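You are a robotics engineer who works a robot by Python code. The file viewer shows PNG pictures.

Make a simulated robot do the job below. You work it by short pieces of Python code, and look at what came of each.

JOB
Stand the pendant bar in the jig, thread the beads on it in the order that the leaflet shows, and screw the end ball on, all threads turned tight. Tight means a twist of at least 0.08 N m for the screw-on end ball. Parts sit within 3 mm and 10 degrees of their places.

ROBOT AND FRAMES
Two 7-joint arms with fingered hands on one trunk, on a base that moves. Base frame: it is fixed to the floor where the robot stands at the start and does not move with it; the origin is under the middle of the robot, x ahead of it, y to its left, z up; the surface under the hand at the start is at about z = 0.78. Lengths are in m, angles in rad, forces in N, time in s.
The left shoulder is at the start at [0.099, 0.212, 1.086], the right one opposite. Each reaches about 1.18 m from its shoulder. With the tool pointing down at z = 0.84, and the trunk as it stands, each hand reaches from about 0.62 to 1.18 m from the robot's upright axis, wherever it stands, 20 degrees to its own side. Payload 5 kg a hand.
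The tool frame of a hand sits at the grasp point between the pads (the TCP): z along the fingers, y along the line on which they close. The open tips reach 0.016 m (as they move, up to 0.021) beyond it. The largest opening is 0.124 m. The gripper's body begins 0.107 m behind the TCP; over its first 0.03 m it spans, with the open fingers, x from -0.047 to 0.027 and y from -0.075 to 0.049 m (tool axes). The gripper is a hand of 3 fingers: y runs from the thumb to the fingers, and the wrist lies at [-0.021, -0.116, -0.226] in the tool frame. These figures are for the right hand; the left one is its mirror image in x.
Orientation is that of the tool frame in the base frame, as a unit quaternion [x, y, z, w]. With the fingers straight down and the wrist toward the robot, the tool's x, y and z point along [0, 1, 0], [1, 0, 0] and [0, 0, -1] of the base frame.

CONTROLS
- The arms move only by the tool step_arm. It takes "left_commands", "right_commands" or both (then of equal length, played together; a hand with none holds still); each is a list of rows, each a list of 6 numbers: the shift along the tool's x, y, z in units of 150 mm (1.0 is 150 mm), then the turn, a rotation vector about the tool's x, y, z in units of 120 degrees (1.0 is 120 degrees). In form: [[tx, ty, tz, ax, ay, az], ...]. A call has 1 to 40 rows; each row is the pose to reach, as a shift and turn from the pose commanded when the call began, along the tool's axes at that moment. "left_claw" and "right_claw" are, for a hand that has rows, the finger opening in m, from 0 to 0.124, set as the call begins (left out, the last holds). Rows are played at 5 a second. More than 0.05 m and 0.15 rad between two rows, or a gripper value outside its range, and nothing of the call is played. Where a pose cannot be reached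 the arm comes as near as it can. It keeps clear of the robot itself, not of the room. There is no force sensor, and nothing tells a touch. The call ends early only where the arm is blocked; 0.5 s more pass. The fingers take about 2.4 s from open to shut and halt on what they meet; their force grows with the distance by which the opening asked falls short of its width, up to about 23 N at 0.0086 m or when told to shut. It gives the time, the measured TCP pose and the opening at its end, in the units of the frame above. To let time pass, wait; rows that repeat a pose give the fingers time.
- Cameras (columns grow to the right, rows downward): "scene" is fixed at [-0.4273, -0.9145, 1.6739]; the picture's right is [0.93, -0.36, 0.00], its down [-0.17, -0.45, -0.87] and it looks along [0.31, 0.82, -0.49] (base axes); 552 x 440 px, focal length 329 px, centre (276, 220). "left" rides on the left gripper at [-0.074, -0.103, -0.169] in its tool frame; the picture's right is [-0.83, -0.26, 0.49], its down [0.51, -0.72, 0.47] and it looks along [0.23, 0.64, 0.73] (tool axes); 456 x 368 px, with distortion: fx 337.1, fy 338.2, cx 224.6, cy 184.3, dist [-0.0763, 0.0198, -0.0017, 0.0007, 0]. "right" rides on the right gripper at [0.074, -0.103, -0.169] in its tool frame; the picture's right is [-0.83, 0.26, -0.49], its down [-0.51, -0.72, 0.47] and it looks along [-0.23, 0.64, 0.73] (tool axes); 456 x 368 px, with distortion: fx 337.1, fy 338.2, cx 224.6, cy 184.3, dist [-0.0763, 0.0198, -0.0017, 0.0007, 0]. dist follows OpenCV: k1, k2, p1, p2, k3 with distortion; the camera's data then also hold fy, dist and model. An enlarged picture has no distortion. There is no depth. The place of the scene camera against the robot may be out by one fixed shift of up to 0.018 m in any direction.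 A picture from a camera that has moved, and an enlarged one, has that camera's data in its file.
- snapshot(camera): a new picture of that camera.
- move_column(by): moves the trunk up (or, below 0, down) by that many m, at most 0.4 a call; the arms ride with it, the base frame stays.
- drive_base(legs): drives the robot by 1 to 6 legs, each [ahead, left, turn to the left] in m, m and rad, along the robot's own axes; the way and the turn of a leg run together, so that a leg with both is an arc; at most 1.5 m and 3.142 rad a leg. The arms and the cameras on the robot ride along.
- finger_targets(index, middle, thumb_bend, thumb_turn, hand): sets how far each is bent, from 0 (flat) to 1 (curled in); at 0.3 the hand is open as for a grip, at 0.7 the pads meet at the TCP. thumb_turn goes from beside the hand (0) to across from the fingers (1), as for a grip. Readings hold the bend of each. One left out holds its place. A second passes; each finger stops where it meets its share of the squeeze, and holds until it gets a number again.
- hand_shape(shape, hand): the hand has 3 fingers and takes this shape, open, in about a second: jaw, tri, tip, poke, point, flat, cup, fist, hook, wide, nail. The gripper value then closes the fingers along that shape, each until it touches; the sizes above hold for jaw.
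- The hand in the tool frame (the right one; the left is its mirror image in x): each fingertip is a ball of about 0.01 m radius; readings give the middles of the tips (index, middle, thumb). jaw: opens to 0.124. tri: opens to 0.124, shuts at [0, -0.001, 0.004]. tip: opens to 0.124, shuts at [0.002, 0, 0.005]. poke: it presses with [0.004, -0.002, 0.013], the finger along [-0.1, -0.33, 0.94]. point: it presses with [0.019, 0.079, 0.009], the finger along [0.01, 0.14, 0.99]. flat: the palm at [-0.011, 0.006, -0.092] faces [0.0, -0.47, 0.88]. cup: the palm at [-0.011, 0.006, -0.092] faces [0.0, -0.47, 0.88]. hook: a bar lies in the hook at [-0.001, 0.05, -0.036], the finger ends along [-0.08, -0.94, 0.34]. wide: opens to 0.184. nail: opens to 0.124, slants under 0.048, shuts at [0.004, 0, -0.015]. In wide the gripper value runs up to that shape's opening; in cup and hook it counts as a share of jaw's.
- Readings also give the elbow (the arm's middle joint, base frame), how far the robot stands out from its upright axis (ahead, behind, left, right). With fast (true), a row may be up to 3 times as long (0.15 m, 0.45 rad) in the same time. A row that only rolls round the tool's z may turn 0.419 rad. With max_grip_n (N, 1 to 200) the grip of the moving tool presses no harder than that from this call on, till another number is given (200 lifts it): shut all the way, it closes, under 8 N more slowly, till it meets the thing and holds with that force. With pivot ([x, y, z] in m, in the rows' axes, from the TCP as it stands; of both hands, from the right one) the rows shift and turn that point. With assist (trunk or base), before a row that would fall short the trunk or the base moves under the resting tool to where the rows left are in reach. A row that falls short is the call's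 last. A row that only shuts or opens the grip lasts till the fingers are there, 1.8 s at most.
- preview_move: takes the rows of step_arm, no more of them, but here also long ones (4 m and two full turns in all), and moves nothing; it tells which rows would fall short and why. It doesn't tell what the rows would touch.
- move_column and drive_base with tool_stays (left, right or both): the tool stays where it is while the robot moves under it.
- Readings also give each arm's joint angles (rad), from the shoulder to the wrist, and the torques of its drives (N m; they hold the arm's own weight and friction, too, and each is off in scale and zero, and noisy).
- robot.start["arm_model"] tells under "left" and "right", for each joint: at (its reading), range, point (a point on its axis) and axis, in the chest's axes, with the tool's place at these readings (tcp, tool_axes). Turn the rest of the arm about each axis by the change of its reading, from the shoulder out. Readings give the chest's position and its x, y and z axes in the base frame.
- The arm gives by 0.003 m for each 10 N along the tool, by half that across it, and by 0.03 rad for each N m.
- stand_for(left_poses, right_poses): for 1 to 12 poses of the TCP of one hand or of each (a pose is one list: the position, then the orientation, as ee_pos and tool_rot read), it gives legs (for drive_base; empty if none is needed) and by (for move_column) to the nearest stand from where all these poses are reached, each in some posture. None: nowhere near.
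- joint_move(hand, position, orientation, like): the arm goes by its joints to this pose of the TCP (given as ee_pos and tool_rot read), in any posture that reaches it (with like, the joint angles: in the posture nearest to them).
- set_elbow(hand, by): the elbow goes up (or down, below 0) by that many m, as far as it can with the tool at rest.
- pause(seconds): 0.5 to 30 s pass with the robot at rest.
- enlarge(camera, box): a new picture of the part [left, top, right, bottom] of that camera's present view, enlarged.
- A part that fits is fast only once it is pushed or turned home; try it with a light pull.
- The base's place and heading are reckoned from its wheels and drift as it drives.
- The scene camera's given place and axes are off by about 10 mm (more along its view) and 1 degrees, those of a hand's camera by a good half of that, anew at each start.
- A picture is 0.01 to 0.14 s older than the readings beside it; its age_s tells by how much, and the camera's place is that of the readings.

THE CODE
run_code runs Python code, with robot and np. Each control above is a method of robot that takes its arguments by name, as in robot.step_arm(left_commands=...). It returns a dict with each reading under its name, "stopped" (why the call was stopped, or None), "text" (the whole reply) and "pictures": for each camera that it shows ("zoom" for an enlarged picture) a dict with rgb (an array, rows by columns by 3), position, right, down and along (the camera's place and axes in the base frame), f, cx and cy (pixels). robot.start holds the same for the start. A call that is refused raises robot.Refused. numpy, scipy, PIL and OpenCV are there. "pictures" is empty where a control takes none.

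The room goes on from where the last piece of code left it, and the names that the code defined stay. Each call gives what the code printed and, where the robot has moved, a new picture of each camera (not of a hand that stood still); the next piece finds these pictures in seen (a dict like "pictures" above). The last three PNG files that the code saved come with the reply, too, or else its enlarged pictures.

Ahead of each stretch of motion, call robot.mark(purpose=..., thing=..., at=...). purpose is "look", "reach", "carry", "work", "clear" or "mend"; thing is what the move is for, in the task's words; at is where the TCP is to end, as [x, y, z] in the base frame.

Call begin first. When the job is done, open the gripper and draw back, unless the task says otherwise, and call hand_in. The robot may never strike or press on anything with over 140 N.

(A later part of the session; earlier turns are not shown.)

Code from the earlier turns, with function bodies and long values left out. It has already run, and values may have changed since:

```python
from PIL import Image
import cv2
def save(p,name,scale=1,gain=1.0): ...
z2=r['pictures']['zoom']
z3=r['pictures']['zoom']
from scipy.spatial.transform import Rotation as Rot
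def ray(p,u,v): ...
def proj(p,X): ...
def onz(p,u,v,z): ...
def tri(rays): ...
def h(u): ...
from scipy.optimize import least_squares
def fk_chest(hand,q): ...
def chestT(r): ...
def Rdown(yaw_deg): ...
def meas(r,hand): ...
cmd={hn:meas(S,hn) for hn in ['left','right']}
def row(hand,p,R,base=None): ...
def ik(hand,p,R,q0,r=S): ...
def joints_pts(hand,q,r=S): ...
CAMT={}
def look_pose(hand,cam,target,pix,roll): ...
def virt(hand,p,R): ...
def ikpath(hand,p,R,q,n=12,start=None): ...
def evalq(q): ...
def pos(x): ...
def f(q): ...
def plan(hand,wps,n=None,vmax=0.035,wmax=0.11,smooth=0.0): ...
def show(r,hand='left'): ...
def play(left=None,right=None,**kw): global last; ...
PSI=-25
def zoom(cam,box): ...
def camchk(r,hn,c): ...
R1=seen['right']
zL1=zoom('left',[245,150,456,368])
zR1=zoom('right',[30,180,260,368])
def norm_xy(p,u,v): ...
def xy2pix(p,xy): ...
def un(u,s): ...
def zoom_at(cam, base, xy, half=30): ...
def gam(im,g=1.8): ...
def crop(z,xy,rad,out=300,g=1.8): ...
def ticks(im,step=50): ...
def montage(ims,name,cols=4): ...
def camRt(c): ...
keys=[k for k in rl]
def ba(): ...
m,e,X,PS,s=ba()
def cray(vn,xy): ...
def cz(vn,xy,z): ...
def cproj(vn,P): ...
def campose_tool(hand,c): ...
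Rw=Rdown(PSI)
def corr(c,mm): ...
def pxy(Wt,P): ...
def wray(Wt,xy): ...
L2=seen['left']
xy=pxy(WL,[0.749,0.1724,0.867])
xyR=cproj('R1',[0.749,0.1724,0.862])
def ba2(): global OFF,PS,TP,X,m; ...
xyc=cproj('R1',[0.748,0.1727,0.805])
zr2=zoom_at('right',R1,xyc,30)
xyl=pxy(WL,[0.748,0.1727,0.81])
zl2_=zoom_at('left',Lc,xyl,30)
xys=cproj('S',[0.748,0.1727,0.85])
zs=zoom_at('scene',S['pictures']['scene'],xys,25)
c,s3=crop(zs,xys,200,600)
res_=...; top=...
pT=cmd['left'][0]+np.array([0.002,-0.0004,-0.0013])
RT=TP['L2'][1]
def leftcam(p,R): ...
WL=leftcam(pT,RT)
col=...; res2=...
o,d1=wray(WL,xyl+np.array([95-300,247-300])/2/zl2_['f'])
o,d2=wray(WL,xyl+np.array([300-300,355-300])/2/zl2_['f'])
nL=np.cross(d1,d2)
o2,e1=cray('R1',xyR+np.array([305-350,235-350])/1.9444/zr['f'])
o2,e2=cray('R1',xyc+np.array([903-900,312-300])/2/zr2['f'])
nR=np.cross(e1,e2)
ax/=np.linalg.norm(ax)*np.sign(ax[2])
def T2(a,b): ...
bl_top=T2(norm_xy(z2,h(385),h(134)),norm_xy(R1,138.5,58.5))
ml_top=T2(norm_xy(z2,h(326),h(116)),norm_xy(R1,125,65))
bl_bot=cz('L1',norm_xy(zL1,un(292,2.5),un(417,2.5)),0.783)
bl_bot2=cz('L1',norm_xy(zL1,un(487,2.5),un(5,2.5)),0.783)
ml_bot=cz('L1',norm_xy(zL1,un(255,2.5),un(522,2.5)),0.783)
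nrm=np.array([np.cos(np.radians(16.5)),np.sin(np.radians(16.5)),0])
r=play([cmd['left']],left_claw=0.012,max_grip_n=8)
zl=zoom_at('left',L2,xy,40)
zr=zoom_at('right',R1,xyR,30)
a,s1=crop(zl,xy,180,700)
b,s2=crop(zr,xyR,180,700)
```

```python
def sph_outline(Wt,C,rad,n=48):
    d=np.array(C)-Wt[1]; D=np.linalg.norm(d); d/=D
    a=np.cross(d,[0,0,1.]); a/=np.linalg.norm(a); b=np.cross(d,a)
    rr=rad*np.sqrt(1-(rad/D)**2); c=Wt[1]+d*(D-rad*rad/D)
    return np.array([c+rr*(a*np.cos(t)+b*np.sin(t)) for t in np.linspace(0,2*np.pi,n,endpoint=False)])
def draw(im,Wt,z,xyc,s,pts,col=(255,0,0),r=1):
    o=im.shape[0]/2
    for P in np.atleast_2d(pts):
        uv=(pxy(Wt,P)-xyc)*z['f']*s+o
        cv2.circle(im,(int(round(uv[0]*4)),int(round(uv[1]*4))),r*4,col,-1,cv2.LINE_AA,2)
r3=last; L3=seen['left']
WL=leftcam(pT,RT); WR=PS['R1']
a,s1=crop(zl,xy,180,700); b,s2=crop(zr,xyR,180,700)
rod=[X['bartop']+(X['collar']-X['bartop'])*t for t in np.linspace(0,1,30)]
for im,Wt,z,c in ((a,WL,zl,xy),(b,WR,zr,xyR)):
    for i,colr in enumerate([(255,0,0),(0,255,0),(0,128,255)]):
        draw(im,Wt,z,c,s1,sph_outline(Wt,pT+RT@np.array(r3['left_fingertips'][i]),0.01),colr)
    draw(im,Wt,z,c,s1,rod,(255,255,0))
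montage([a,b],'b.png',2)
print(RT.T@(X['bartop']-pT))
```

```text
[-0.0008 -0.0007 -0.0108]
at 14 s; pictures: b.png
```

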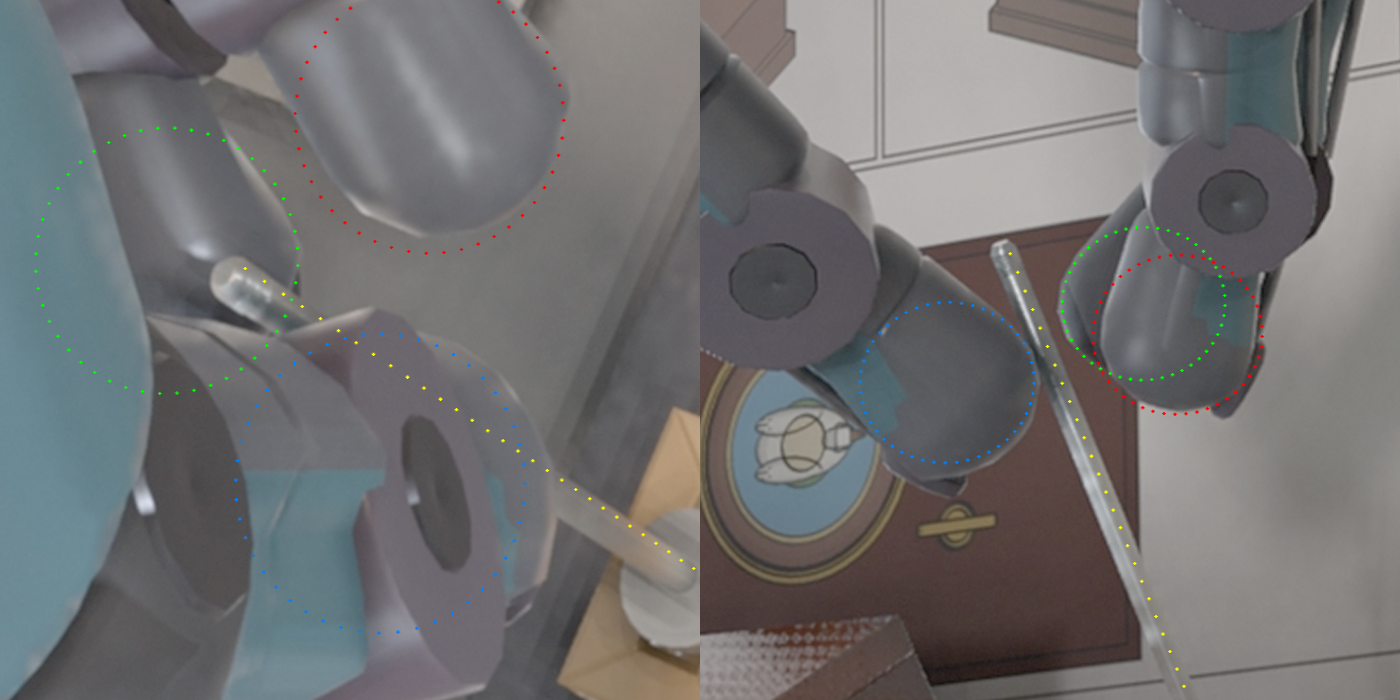

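```python
robot.mark(purpose='mend',thing='pendant bar',at=[0.748,0.175,0.867])
r=robot.hand_shape(shape='tip',hand='left')
pg3=cmd['left'][0]+Rw@np.array([0.0023,-0.0008,0])
r=play([(pg3,Rw)],left_claw=0.008,max_grip_n=5); print(r['left_bend'])
pT=cmd['left'][0]+np.array([0.002,-0.0004,-0.0013])
def overlay_tips(r,name='b.png',rad=180,extra=None):
    global zl,zr
    WL=leftcam(pT,RT); WR=PS['R1']
    c0=pT+RT@np.array([0,0,0.003]); cl=pxy(WL,c0); cr=pxy(WR,c0)
    zl=zoom_at('left',L2,cl,32); zr=zoom_at('right',R1,cr,30)
    a,s1=crop(zl,cl,rad,700); b,s2=crop(zr,cr,rad*0.7,700)
    for im,Wt,z,c,s in ((a,WL,zl,cl,s1),(b,WR,zr,cr,s2)):
        for i,colr,rd in ((0,(255,0,0),0.0093),(2,(0,128,255),0.011)):
            draw(im,Wt,z,c,s,sph_outline(Wt,pT+RT@np.array(r['left_fingertips'][i]),rd),colr)
        if extra is not None: draw(im,Wt,z,c,s,extra,(255,255,0))
    montage([a,b],name,2); return cl,cr,s1,s2
print(overlay_tips(r,extra=rod)); print(RT.T@(X['bartop']-pT))
```

```text
t 15.5 stopped None left pos [0.7483 0.1755 0.8654] err mm [ 0.8 -0.7 -1.6] rot err deg [-0.06  0.1  -0.07] gap 0.085 elbow [0.3863, 0.5905, 1.0356]
   q [1.986, 0.99, -1.293, 2.009, 1.148, -1.166, 0.614] tips [[0.0004, 0.0529, 0.0052], [0.0131, -0.0037, -0.0561], [-0.0004, -0.0541, 0.0036]]
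[0.42, 0.93, 0.43, 0.99]
(array([-0.0161,  0.2067]), array([-0.3983,  0.0444]), 1.9444444444444444, 2.777777777777778)
[-0.0031  0.0001 -0.0108]
at 16 s; pictures: scene, left, b.png
```

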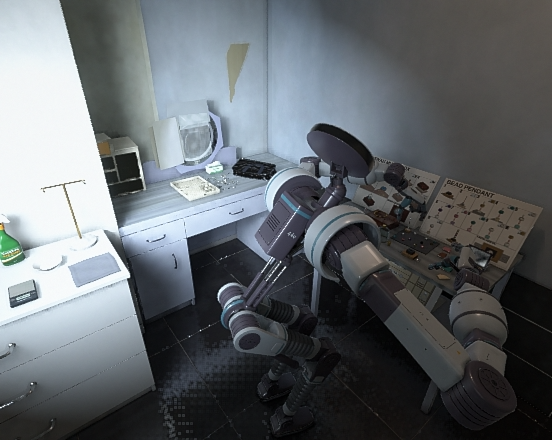

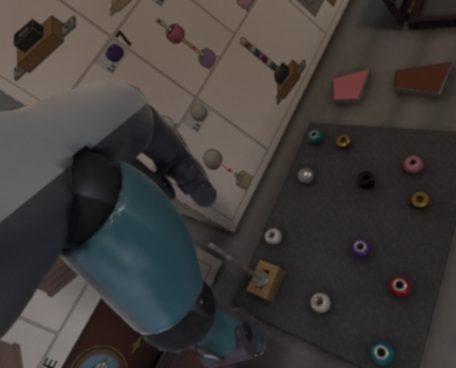

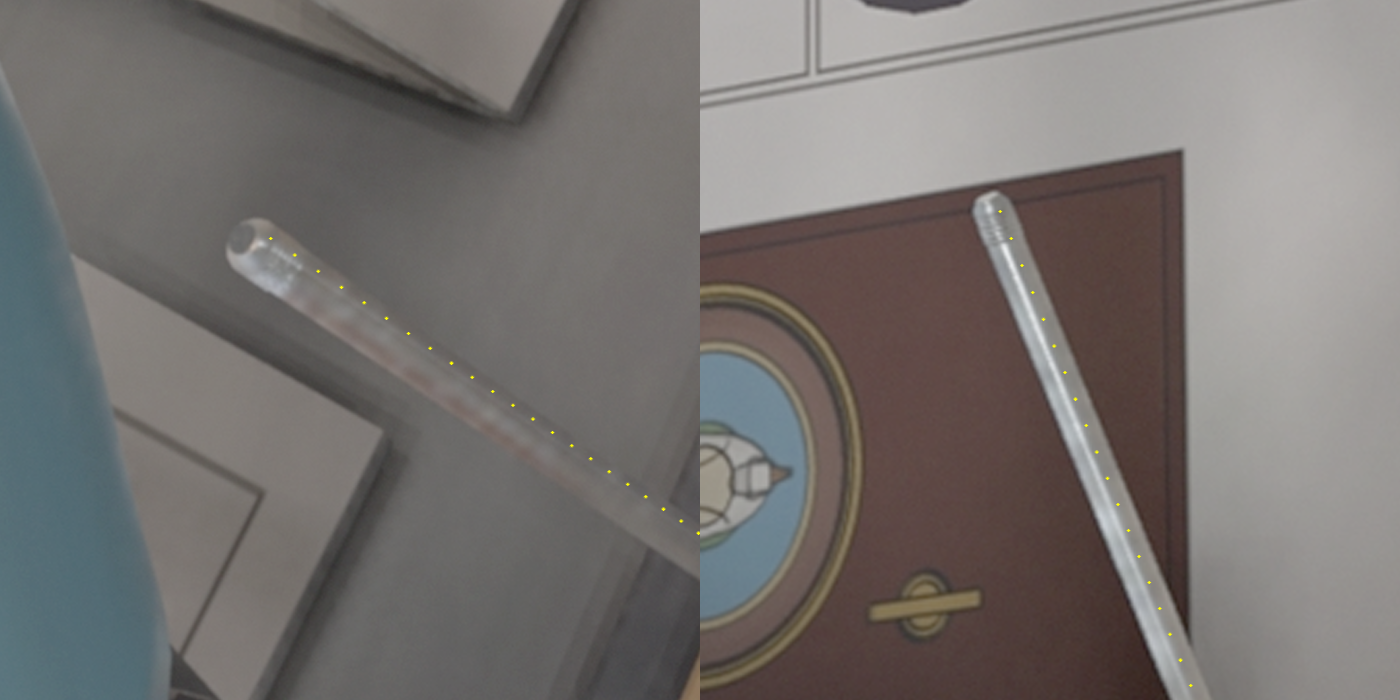

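```python
r=play([cmd['left']],left_claw=0.008,max_grip_n=5); print(r['left_bend'])
print(overlay_tips(r,extra=rod))
```

```text
t 17.5 stopped None left pos [0.7484 0.1755 0.8654] err mm [ 0.9 -0.7 -1.6] rot err deg [-0.06  0.1  -0.07] gap 0.0077 elbow [0.3863, 0.5905, 1.0356]
   q [1.986, 0.99, -1.293, 2.009, 1.148, -1.166, 0.614] tips [[-0.003, 0.0137, 0.0045], [0.0131, -0.0046, -0.0562], [0.0001, -0.0142, 0.0041]]
[0.67, 0.93, 0.68, 1.0]
(array([-0.0161,  0.2067]), array([-0.3983,  0.0444]), 1.9444444444444444, 2.777777777777778)
at 18 s; pictures: scene, left, b.png
```

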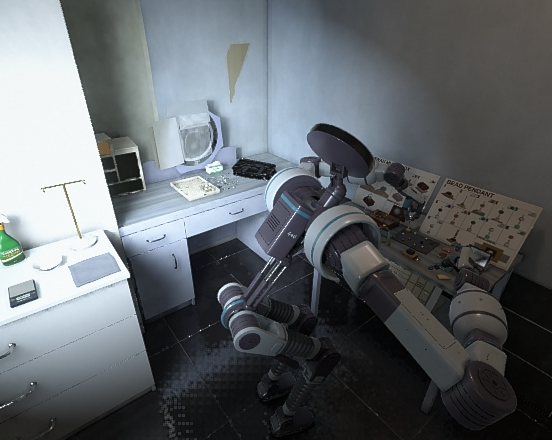

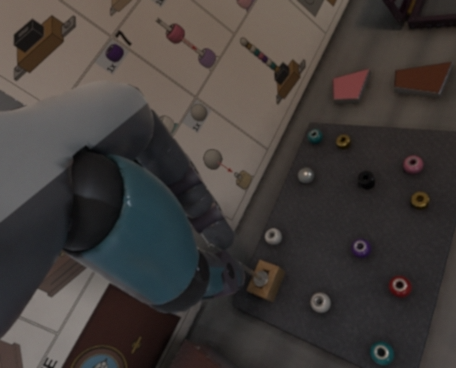

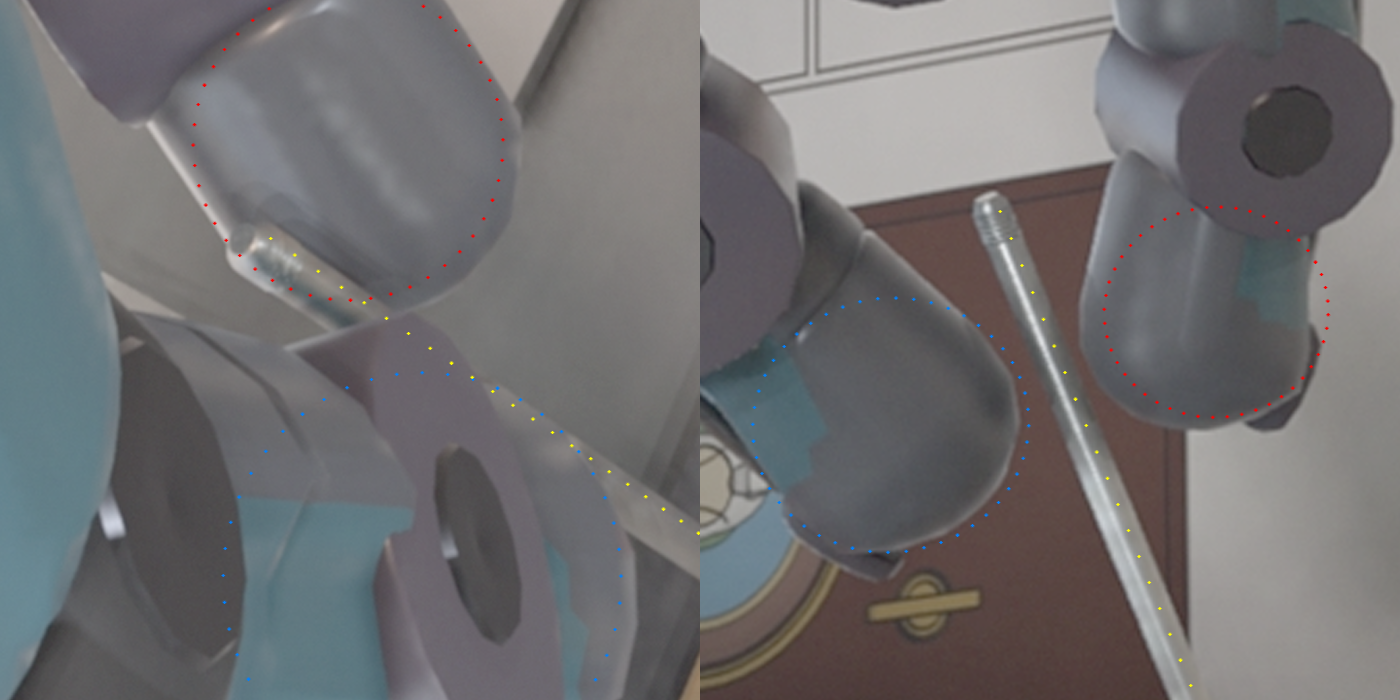

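```python
r=play([cmd['left']],left_claw=0.001,max_grip_n=5); print(r['left_bend'])
print(overlay_tips(r,extra=rod))
```

```text
t 18.4 stopped None left pos [0.7485 0.1754 0.8655] err mm [ 1.  -0.8 -1.5] rot err deg [-0.06  0.1  -0.07] gap 0.0 elbow [0.3863, 0.5905, 1.0356]
   q [1.986, 0.99, -1.293, 2.009, 1.148, -1.166, 0.614] tips [[-0.0045, 0.0049, 0.0049], [0.013, -0.0046, -0.0599], [0.0, -0.0124, 0.0039]]
[0.67, 0.94, 0.7, 1.0]
(array([-0.0161,  0.2067]), array([-0.3983,  0.0444]), 1.9444444444444444, 2.777777777777778)
at 18 s; pictures: scene, left, b.png
```

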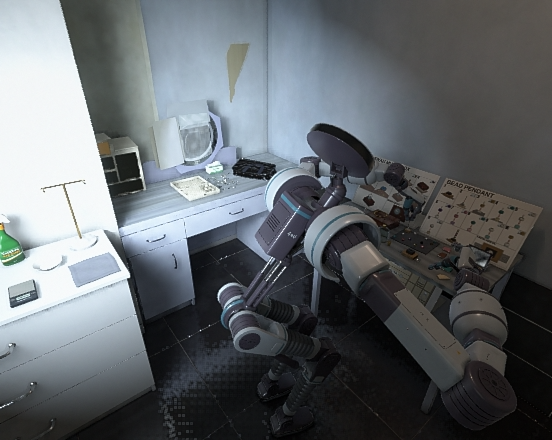

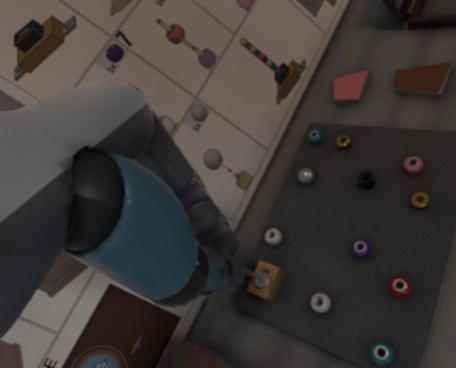

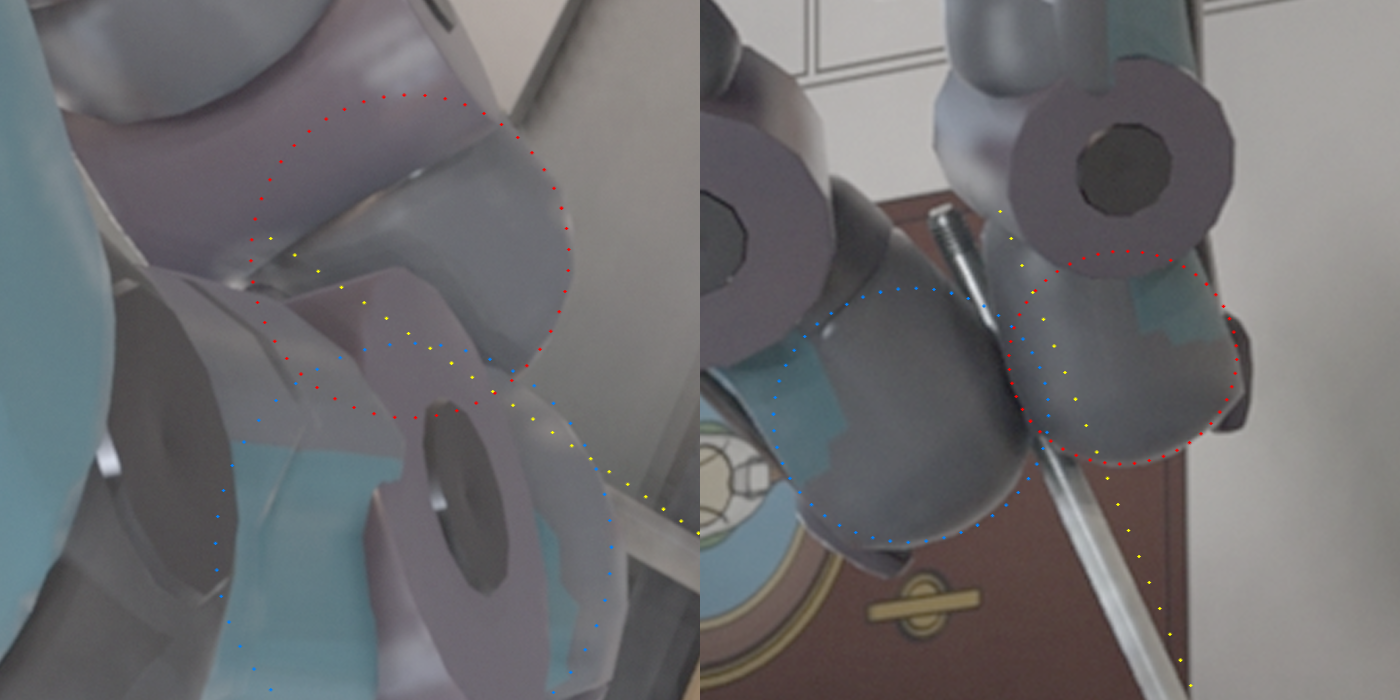

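```python
WL=leftcam(pT,RT); WR=PS['R1']
c0=np.array([0.747,0.1727,0.825]); cl=pxy(WL,c0); cr=pxy(WR,[0.747,0.1727,0.838])
zl=zoom_at('left',L2,cl,32); zr=zoom_at('right',R1,cr,32)
a,s1=crop(zl,cl,180,700); b,s2=crop(zr,cr,185,700)
draw(a,WL,zl,cl,s1,rod,(255,0,0)); draw(b,WR,zr,cr,s2,rod,(255,0,0))
montage([ticks(a),ticks(b)],'b.png',2)
```

```text
at 18 s; pictures: b.png
```

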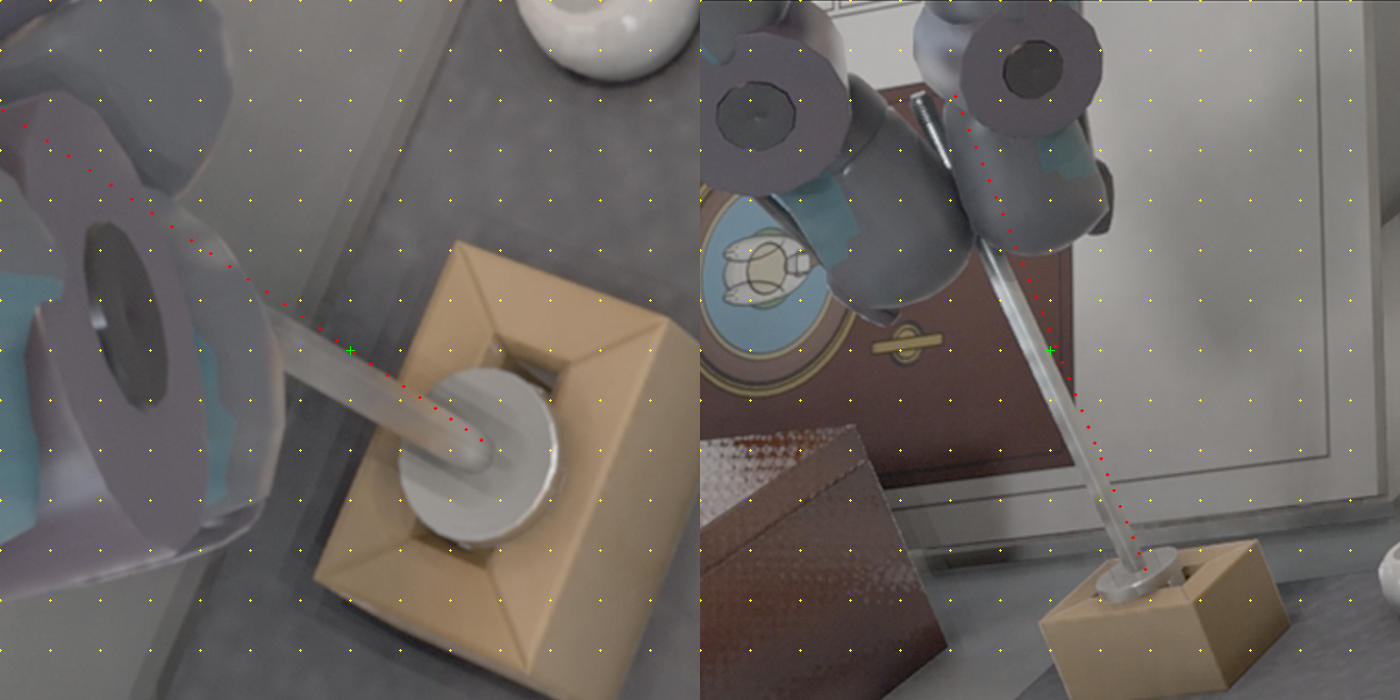

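```python
def cpx(c,z,s,u,v,o=350): return c+np.array([u-o,v-o])/s/z['f']
def line3d(WL,la,lb,WR,ra,rb):
    o,d1=wray(WL,la); o,d2=wray(WL,lb); nL=np.cross(d1,d2); nL/=np.linalg.norm(nL)
    o2,e1=wray(WR,ra); o2,e2=wray(WR,rb); nR=np.cross(e1,e2); nR/=np.linalg.norm(nR)
    ax=np.cross(nL,nR); ax/=np.linalg.norm(ax)*np.sign(ax[2])
    at=lambda z: np.linalg.solve(np.array([nL,nR,[0,0,1]]),[nL@o,nR@o2,z])
    return ax,at
ax,at=line3d(WL,cpx(cl,zl,s1,280,341),cpx(cl,zl,s1,472,452),WR,cpx(cr,zr,s2,219,101),cpx(cr,zr,s2,438,570))
print(RT.T@ax,RT.T@(at(0.861)-pT),RT.T@(at(0.8025)-pT))
```

```text
[ 0.0118 -0.0444 -0.9989] [-0.0019 -0.0036  0.0047] [-0.0026 -0.001   0.0632]
at 18 s; pictures: none, as the robot has not moved
```

```python
robot.mark(purpose='carry',thing='pendant bar',at=[0.617,0.005,0.878])
r=play(plan('left',[(cmd['left'][0]+[0,0,0.04],Rw)],n=5)); print(r['left_bend'])
pT=cmd['left'][0]+np.array([0.002,-0.0004,-0.0013])
WL=leftcam(pT,RT); WR=PS['R1']
c0=pT+RT@np.array([-0.002,-0.002,0.05]); cl=pxy(WL,c0); cr=pxy(WR,pT+RT@np.array([-0.002,-0.002,0.035]))
zl=zoom_at('left',L2,cl,32); zr=zoom_at('right',R1,cr,38)
a,s1=crop(zl,cl,180,700); b,s2=crop(zr,cr,185,700)
montage([ticks(a),ticks(b)],'b.png',2)
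```

```text
t 19.9 stopped None left pos [0.7484 0.1759 0.906 ] err mm [ 0.9 -0.3 -1. ] rot err deg [-0.06  0.1  -0.07] gap 0.0 elbow [0.3937, 0.5919, 1.051]
   q [2.037, 0.984, -1.272, 2.004, 1.204, -1.213, 0.602] tips [[-0.0045, 0.0049, 0.0049], [0.0133, -0.0038, -0.0634], [0.0, -0.0124, 0.0039]]
[0.67, 0.97, 0.7, 1.0]
at 20 s; pictures: scene, left, b.png
```

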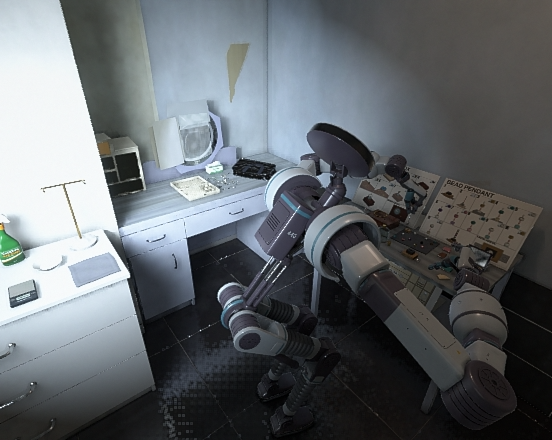

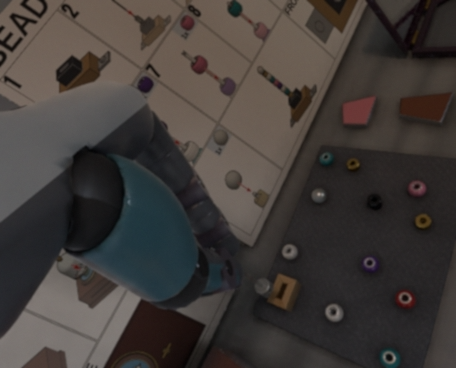

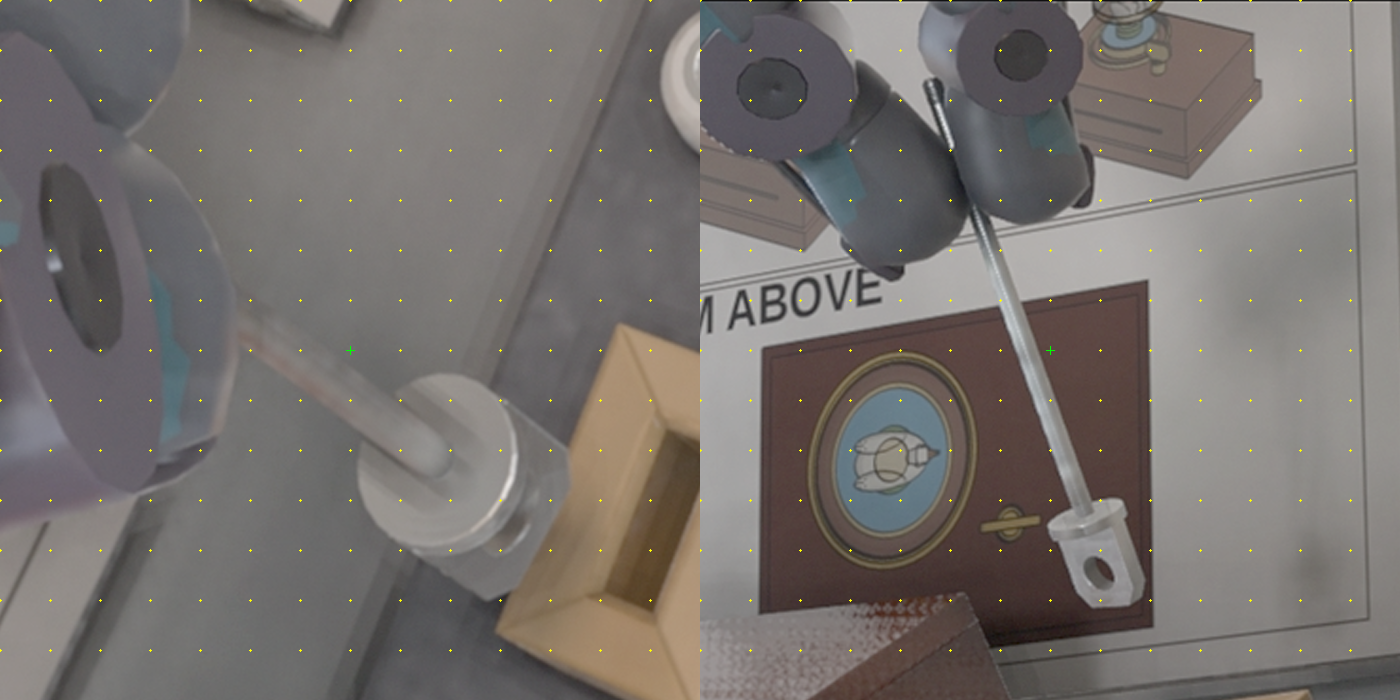

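```python
ax,at=line3d(WL,cpx(cl,zl,s1,243,318),cpx(cl,zl,s1,433,458),WR,cpx(cr,zr,s2,233,85),cpx(cr,zr,s2,386,516))
col,e_=tri([wray(WL,cpx(cl,zl,s1,436,458)),wray(WR,cpx(cr,zr,s2,386,516))])
print(RT.T@ax,RT.T@(at(pT[2]-0.0045)-pT),RT.T@(col-pT),e_)
o,d=wray(WR,cpx(cr,zr,s2,421,603)); bot=tri([(o,d),(col,ax)])[0]; print('bottom',RT.T@(bot-pT))
def wz(Wt,xy,z):
    o,d=wray(Wt,xy); return o+d*(z-o[2])/d[2]
def ang(d): return np.degrees(np.arctan2(d[1],d[0]))
print('tab',ang(wz(WL,cpx(cl,zl,s1,570,462),0.83)-wz(WL,cpx(cl,zl,s1,492,598),0.83)),'block',ang(wz(WL,cpx(cl,zl,s1,622,324),0.8)-wz(WL,cpx(cl,zl,s1,497,632),0.8)))
JC=(X['jA']+X['jB']+X['jC']+X['jD'])/4; print(JC,ang(X['jD']-X['jA']),ang(X['jC']-X['jB']))
botT=RT.T@(bot-pT)
dOFF=np.array([0.002,-0.0004,-0.0013])
Rj=Rdown(PSI-1.5); dR=RT@Rw.T
tgt=JC+[0,0,0.006]-dR@Rj@botT-dOFF
print(tgt)
p0=cmd['left'][0]
r=play(plan('left',[((p0+tgt)/2+[0,0,0.012],Rdown(PSI-0.7)),(tgt+[0,0,0.008],Rj),(tgt,Rj)],n=12))
RT=dR@Rj; pT=cmd['left'][0]+dOFF
WL=leftcam(pT,RT)
c0=JC+[0,0,0.008]; cl=pxy(WL,c0); cr=pxy(WR,c0)
zl=zoom_at('left',L2,cl,32); zr=zoom_at('right',R1,cr,32)
a,s1=crop(zl,cl,185,700); b,s2=crop(zr,cr,185,700)
JP=np.array([X[k] for k in('jA','jB','jC','jD')]+[JC])
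draw(a,WL,zl,cl,s1,JP,(255,0,0),2); draw(b,WR,zr,cr,s2,JP,(255,0,0),2)
montage([ticks(a),ticks(b)],'b.png',2)
```

```text
[-0.0073  0.0427 -0.9991] [-0.0018 -0.0039  0.0045] [-0.0011 -0.0061  0.0632] [np.float64(0.00036814004469101866), np.float64(0.00036814004469079147)]
bottom [-0.001  -0.0067  0.0795]
tab -79.81822881673378 block -71.2976345326327
[0.6173 0.0044 0.8113] -73.50820970412005 -73.48236135292632
[0.6219 0.0028 0.8981]
t 22.7 stopped None left pos [0.6234 0.0011 0.897 ] err mm [ 1.5 -1.7 -1.1] rot err deg [ 0.04  0.16 -0.06] gap 0.0 elbow [0.4742, 0.509, 1.0412]
   q [2.072, 0.73, -1.33, 2.272, 1.031, -1.431, 1.056] tips [[-0.0046, 0.0058, 0.0055], [0.0133, -0.0038, -0.0634], [0.0, -0.0124, 0.0039]]
at 23 s; pictures: scene, left, b.png
```

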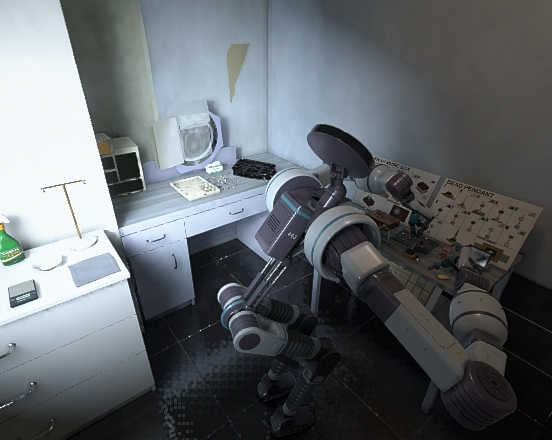

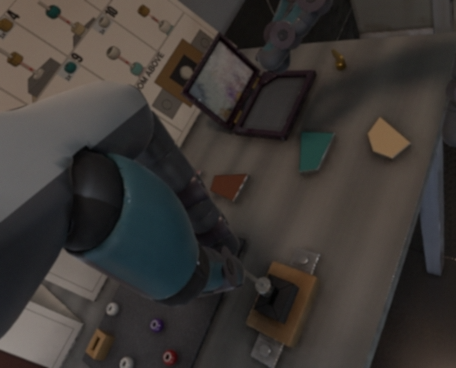

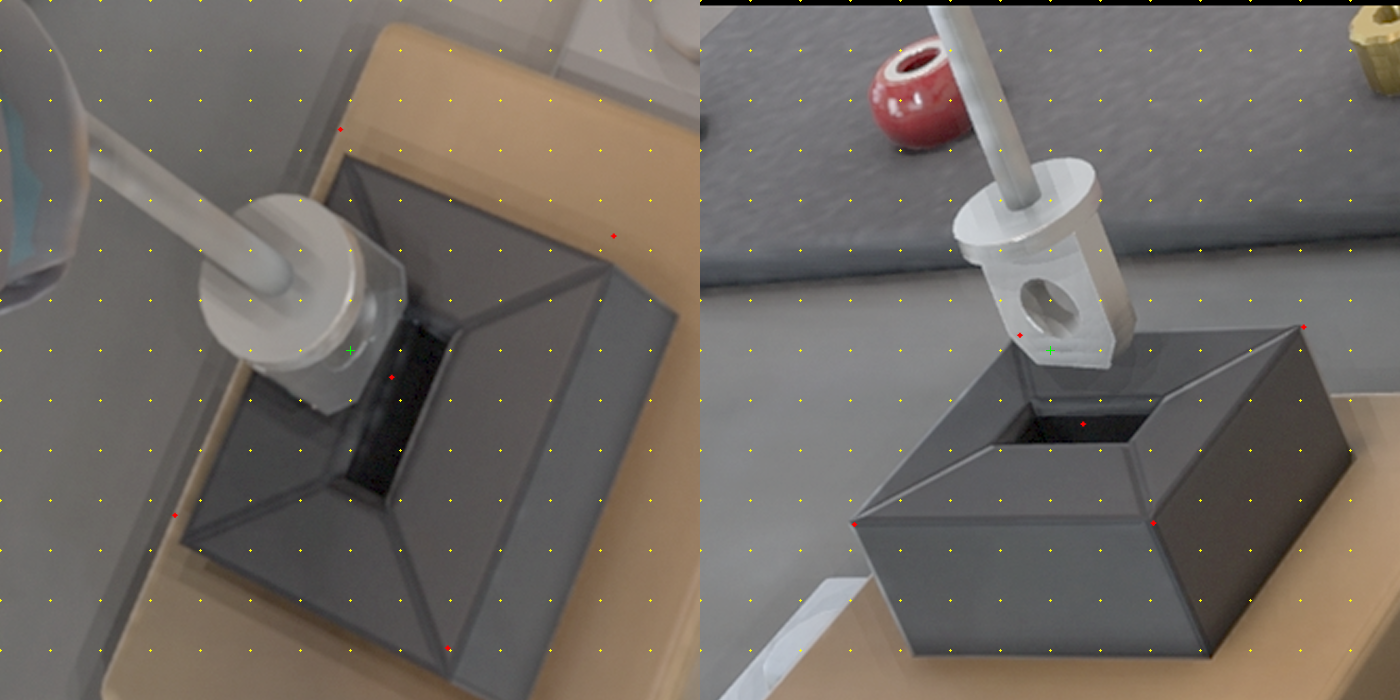

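```python
def reloc(Wt,pts,xys,mode='t'):
    W,t=Wt
    def mk(x):
        return (Rot.from_rotvec(x[3:]).as_matrix()@W,t+x[:3])
    sg=np.r_[[0.002]*3,[0.002]*3]
    def f(x): return np.r_[np.ravel([(pxy(mk(x),P)-q)/0.0003 for P,q in zip(pts,xys)]),x/sg]
    s=least_squares(f,np.zeros(6)); print('reloc',(s.x[:3]*1000).round(2),np.degrees(s.x[3:]).round(2),'res',s.fun[:-6].round(1))
    return mk(s.x)
WLr=reloc(WL,JP[:4],[cpx(cl,zl,s1,*p) for p in [(450,678),(181,543),(345,155),(612,265)]])
WRr=reloc(WR,JP[[0,2,3]],[cpx(cr,zr,s2,*p) for p in [(151,521),(601,326),(449,521)]])
col,e_=tri([wray(WLr,cpx(cl,zl,s1,275,278)),wray(WRr,cpx(cr,zr,s2,324,200))]); print('collar',col,(col-JC)*1000,e_)
ax,at=line3d(WLr,cpx(cl,zl,s1,92,143),cpx(cl,zl,s1,275,278),WRr,cpx(cr,zr,s2,247,8),cpx(cr,zr,s2,322,200)); print(ax,RT.T@ax,(at(col[2]-0.0155)-JC)*1000,(at(pT[2]-0.0045)-JC)*1000)
cl2=pxy(WLr,JC+[0,0,0.011]); cr2=pxy(WRr,JC+[0,0,0.011])
a,s1b=crop(zl,cl2,80,700,2.0); b,s2b=crop(zr,cr2,80,700,1.5)
montage([ticks(a),ticks(b)],'b.png',2)
```

```text
reloc [ 0.24 -1.98  2.21] [ 0.08 -0.05 -0.  ] res [ 0.4 -1.7 -2.  -0.5 -1.7  2.3  3.2 -0. ]
reloc [ 0.14 -0.47 -0.03] [-0.04 -0.06  0.07] res [-0.   0.8 -0.7 -0.7  0.7 -0.1]
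collar [0.6195 0.0017 0.834 ] [ 2.1361 -2.7316 22.7287] [np.float64(0.00013324078694053752), np.float64(0.00013324078694038367)]
[ 0.0244 -0.0249  0.9994] [-0.0132  0.0317 -0.9994] [ 1.4344 -2.4094  7.2287] [ 3.2342 -4.2475 80.9669]
at 23 s; pictures: b.png
```

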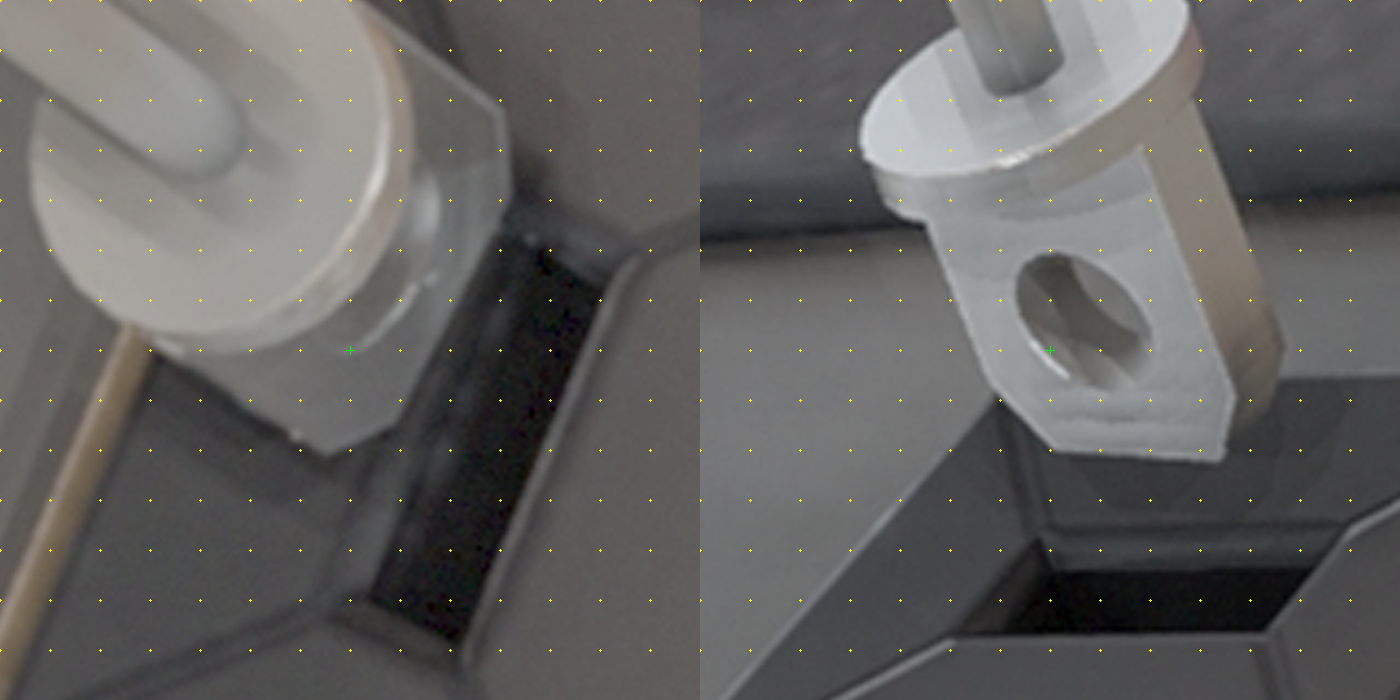

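```python
Q=[]
for pl_,pr_ in [((505,115),(531,398)),((327,456),(292,385)),((511,195),(523,460)),((398,423),(357,449))]:
    P,e_=tri([wray(WLr,cpx(cl2,zl,s1b,*pl_)),wray(WRr,cpx(cr2,zr,s2b,*pr_))]); Q.append(P); print((P-JC)*1000,e_[0]*1000)
Q=np.array(Q); print(ang(Q[0]-Q[1]),ang(Q[2]-Q[3]),np.linalg.norm(Q[0]-Q[1]))
M_=[wz(WLr,cpx(cl2,zl,s1b,*p),JC[2]) for p in [(333,618),(465,673),(640,258)]]
print(ang(M_[2]-M_[1]),np.linalg.norm(M_[2]-M_[1]),np.linalg.norm(M_[0]-M_[1]),((M_[0]+M_[2])/2-JC)*1000)
```

```text
[ 1.3303 -8.7167  9.6368] 0.09040352596545134
[-0.9844  3.1082  9.5946] 0.09546349992905771
[ 1.0498 -6.7628  6.5404] 0.05222801011440309
[-0.766   1.0542  6.7929] 0.024823467225598122
-78.9246589748863 -76.92241848098506 0.012049373760760816
-74.0533870851952 0.014277424992599265 0.00499091492850628 [-0.2059  0.0356  0.    ]
at 23 s; pictures: none, as the robot has not moved
```

```python
def rigid(dRw,pivot,shift):
    p0,Ra=cmd['left']; pa=p0+dOFF
    return (pivot+dRw@(pa-pivot)+shift-dOFF, dRw@Ra)
tabb=JC+np.array([1.55,-2.5,6.6])/1000
tilt=Rot.from_rotvec(np.cross(ax,[0,0,1])).as_matrix()
D=Rot.from_euler('z',5,degrees=True).as_matrix()@tilt
w=rigid(D,tabb,JC+[-0.0001,0,0.0015]-tabb)
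r=play(plan('left',[w],n=3))
def look_jig(c0,rad=110,half=28,name='b.png',marks=None):
    global zl,zr,cl,cr,s1,s2,WL,WR,pT,RT
    RT=dR@cmd['left'][1]; pT=cmd['left'][0]+dOFF
    WL=leftcam(pT,RT); WR=WRr
    cl=pxy(WL,c0); cr=pxy(WR,c0)
    zl=zoom_at('left',L2,cl,half); zr=zoom_at('right',R1,cr,half)
    a,s1=crop(zl,cl,rad,700,1.9); b,s2=crop(zr,cr,rad,700,1.7)
    if marks is not None:
        draw(a,WL,zl,cl,s1,marks,(255,0,0),2); draw(b,WR,zr,cr,s2,marks,(255,0,0),2)
    montage([ticks(a),ticks(b)],name,2)
dOFF=np.array([0.002,-0.002,-0.0005])
look_jig(JC+[0,0,0.005],150,marks=JP)
```

```text
t 23.6 stopped None left pos [0.6199 0.0058 0.8928] err mm [ 1.8 -1.8 -0.2] rot err deg [0.14 0.17 0.06] gap 0.0 elbow [0.4739, 0.509, 1.038]
   q [2.053, 0.738, -1.332, 2.311, 0.963, -1.47, 1.166] tips [[-0.0046, 0.0058, 0.0055], [0.0133, -0.0038, -0.0634], [0.0, -0.0124, 0.0039]]
at 24 s; pictures: scene, left, b.png
```

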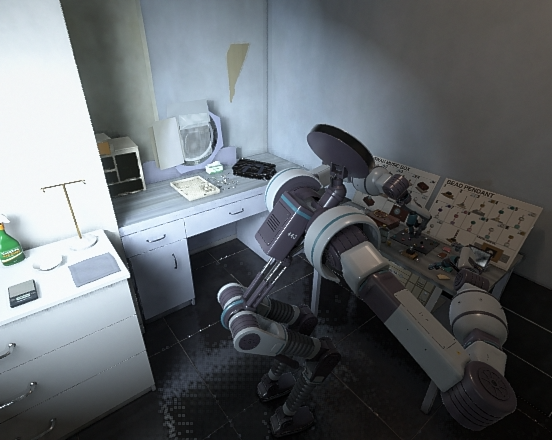

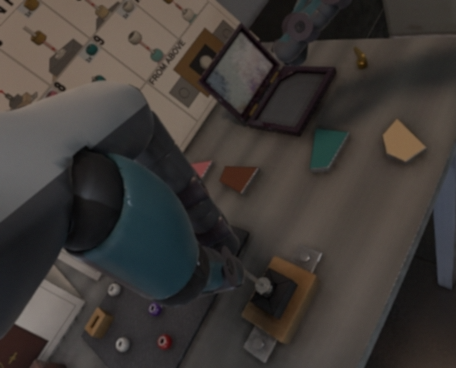

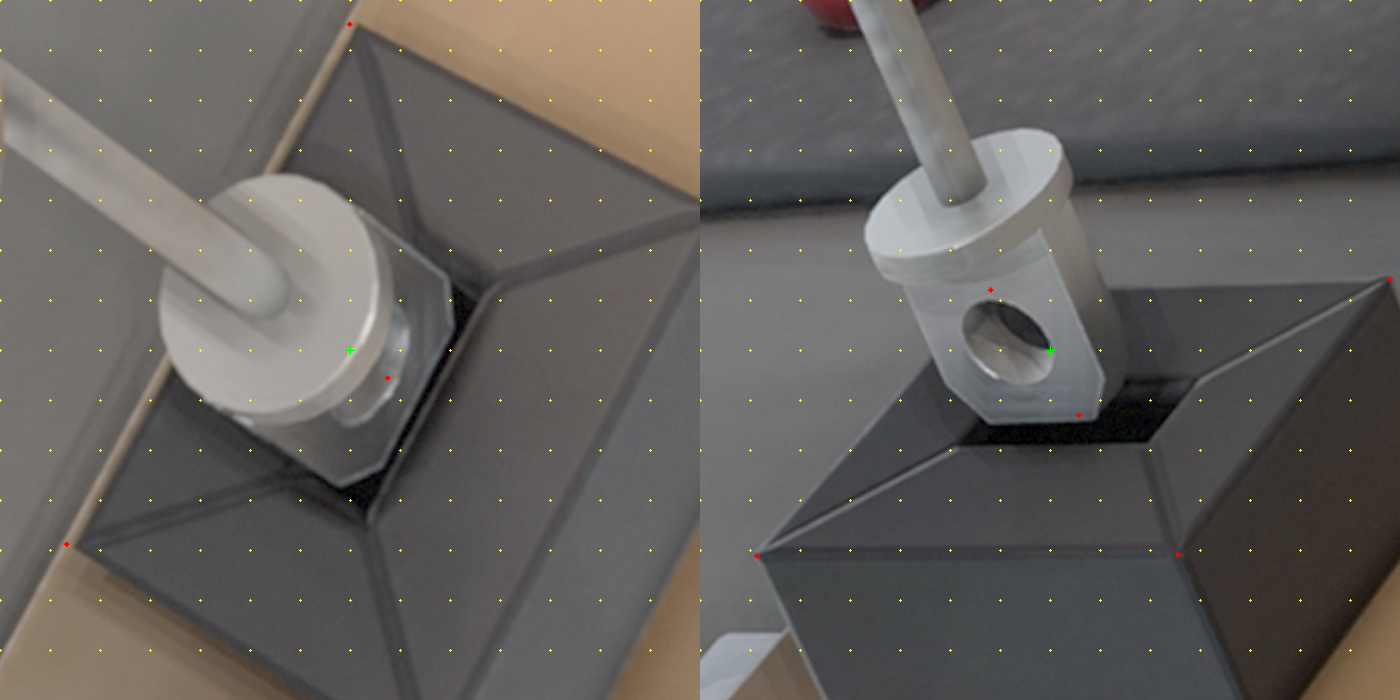

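```python
WLr=reloc(WL,JP[[1,2]],[cpx(cl,zl,s1,*p) for p in [(76,546),(359,26)]])
Q=[]
for pl_,pr_ in [((450,277),(404,379)),((340,487),(245,380)),((453,325),(398,419)),((384,467),(287,422))]:
    P,e_=tri([wray(WLr,cpx(cl,zl,s1,*pl_)),wray(WRr,cpx(cr,zr,s2,*pr_))]); Q.append(P); print((P-JC)*1000,e_[0]*1000)
Q=np.array(Q); print(ang(Q[0]-Q[1]),ang(Q[2]-Q[3]))
cb=Q.mean(0)+0.0015*np.array([0.96,0.28,0])-JC; print(cb*1000)
col,e_=tri([wray(WLr,cpx(cl,zl,s1,268,290)),wray(WRr,cpx(cr,zr,s2,266,192))]); print('collar',(col-JC)*1000,e_)
corr_=np.array([-0.0001,0,0])-np.r_[cb[:2],0]
if np.linalg.norm(corr_)<0.0015:
    p0,Ra=cmd['left']
    r=play([(p0+corr_,Ra),(p0+corr_+[0,0,-0.002],Ra),(p0+corr_+[0,0,-0.005],Ra),(p0+corr_+[0,0,-0.008],Ra),(p0+corr_+[0,0,-0.010],Ra)])
    look_jig(JC+[0,0,0.005],150,marks=JP)
```

```text
reloc [0.34 0.26 0.28] [ 0.01 -0.01 -0.  ] res [-0. -0.  0.  0.]
[-0.6    -6.0723  4.6397] 0.020223211322768227
[-4.1629  5.4834  4.8338] 0.03863096579732155
[-1.0112 -4.2363  1.5434] 0.05646604963227333
[-3.7386  3.4287  1.7978] 0.04121684422232439
-72.8639504399756 -70.4134061947644
[-0.9382  0.0709  3.2037]
collar [-0.6612  0.1739 17.5576] [np.float64(7.273522861814235e-05), np.float64(7.273522861787133e-05)]
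t 25.1 stopped None left pos [0.6201 0.0063 0.8813] err mm [ 1.2 -1.2 -1.7] rot err deg [0.23 0.24 0.06] gap 0.0 elbow [0.4723, 0.5094, 1.0314]
   q [2.037, 0.74, -1.34, 2.311, 0.942, -1.461, 1.164] tips [[-0.0046, 0.0058, 0.0055], [0.0133, -0.0038, -0.0634], [0.0, -0.0124, 0.0039]]
at 25 s; pictures: scene, left, b.png
```

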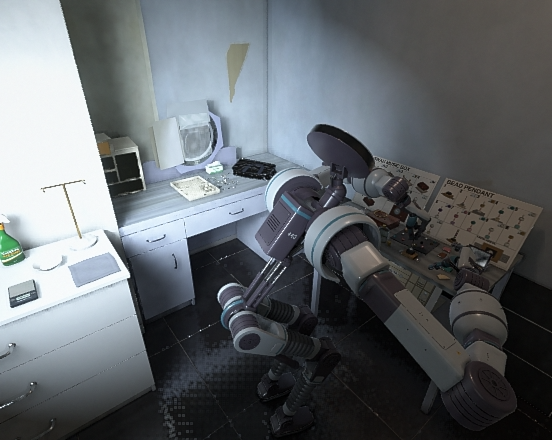

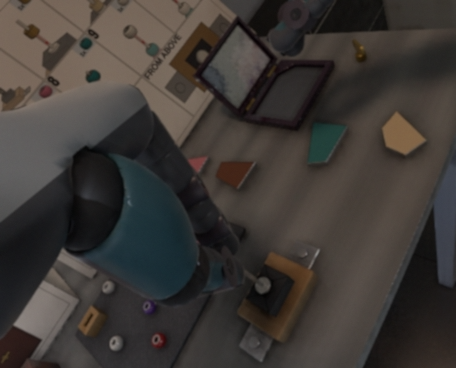

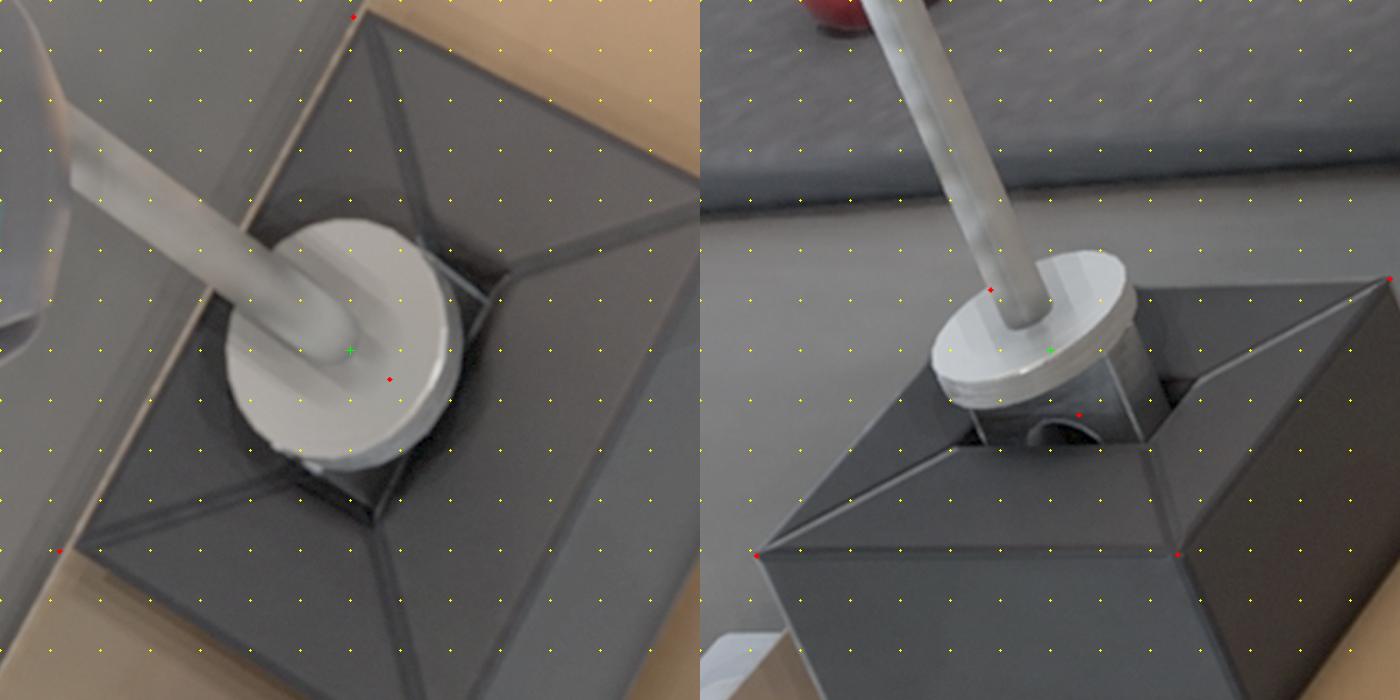

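```python
robot.mark(purpose='work',thing='pendant bar',at=[0.62,0.006,0.875])
p0,Ra=cmd['left']
r=play([(p0+[0,0,-0.003],Ra),(p0+[0,0,-0.0055],Ra),(p0+[0,0,-0.0075],Ra)]); print(r['left_joint torques'])
look_jig(JC+[0,0,0.005],150,marks=JP)
cr3=pxy(WRr,JC+[0,0,0.065]); zr3=zoom_at('right',R1,cr3,30); b,s3=crop(zr3,cr3,150,700,1.7); Image.fromarray(ticks(b)).save('c.png')
```

```text
t 26.0 stopped None left pos [0.6195 0.0072 0.877 ] err mm [ 0.6 -0.3  1.5] rot err deg [0.2  0.08 0.06] gap 0.0 elbow [0.4687, 0.5103, 1.0263]
   q [2.026, 0.742, -1.346, 2.311, 0.929, -1.456, 1.164] tips [[-0.0046, 0.0058, 0.0055], [0.0133, -0.0038, -0.0634], [0.0, -0.0124, 0.0039]]
[34.02, 0.47, 14.87, 2.49, -0.81, 0.55, 0.21]
at 26 s; pictures: scene, left, b.png, c.png
```

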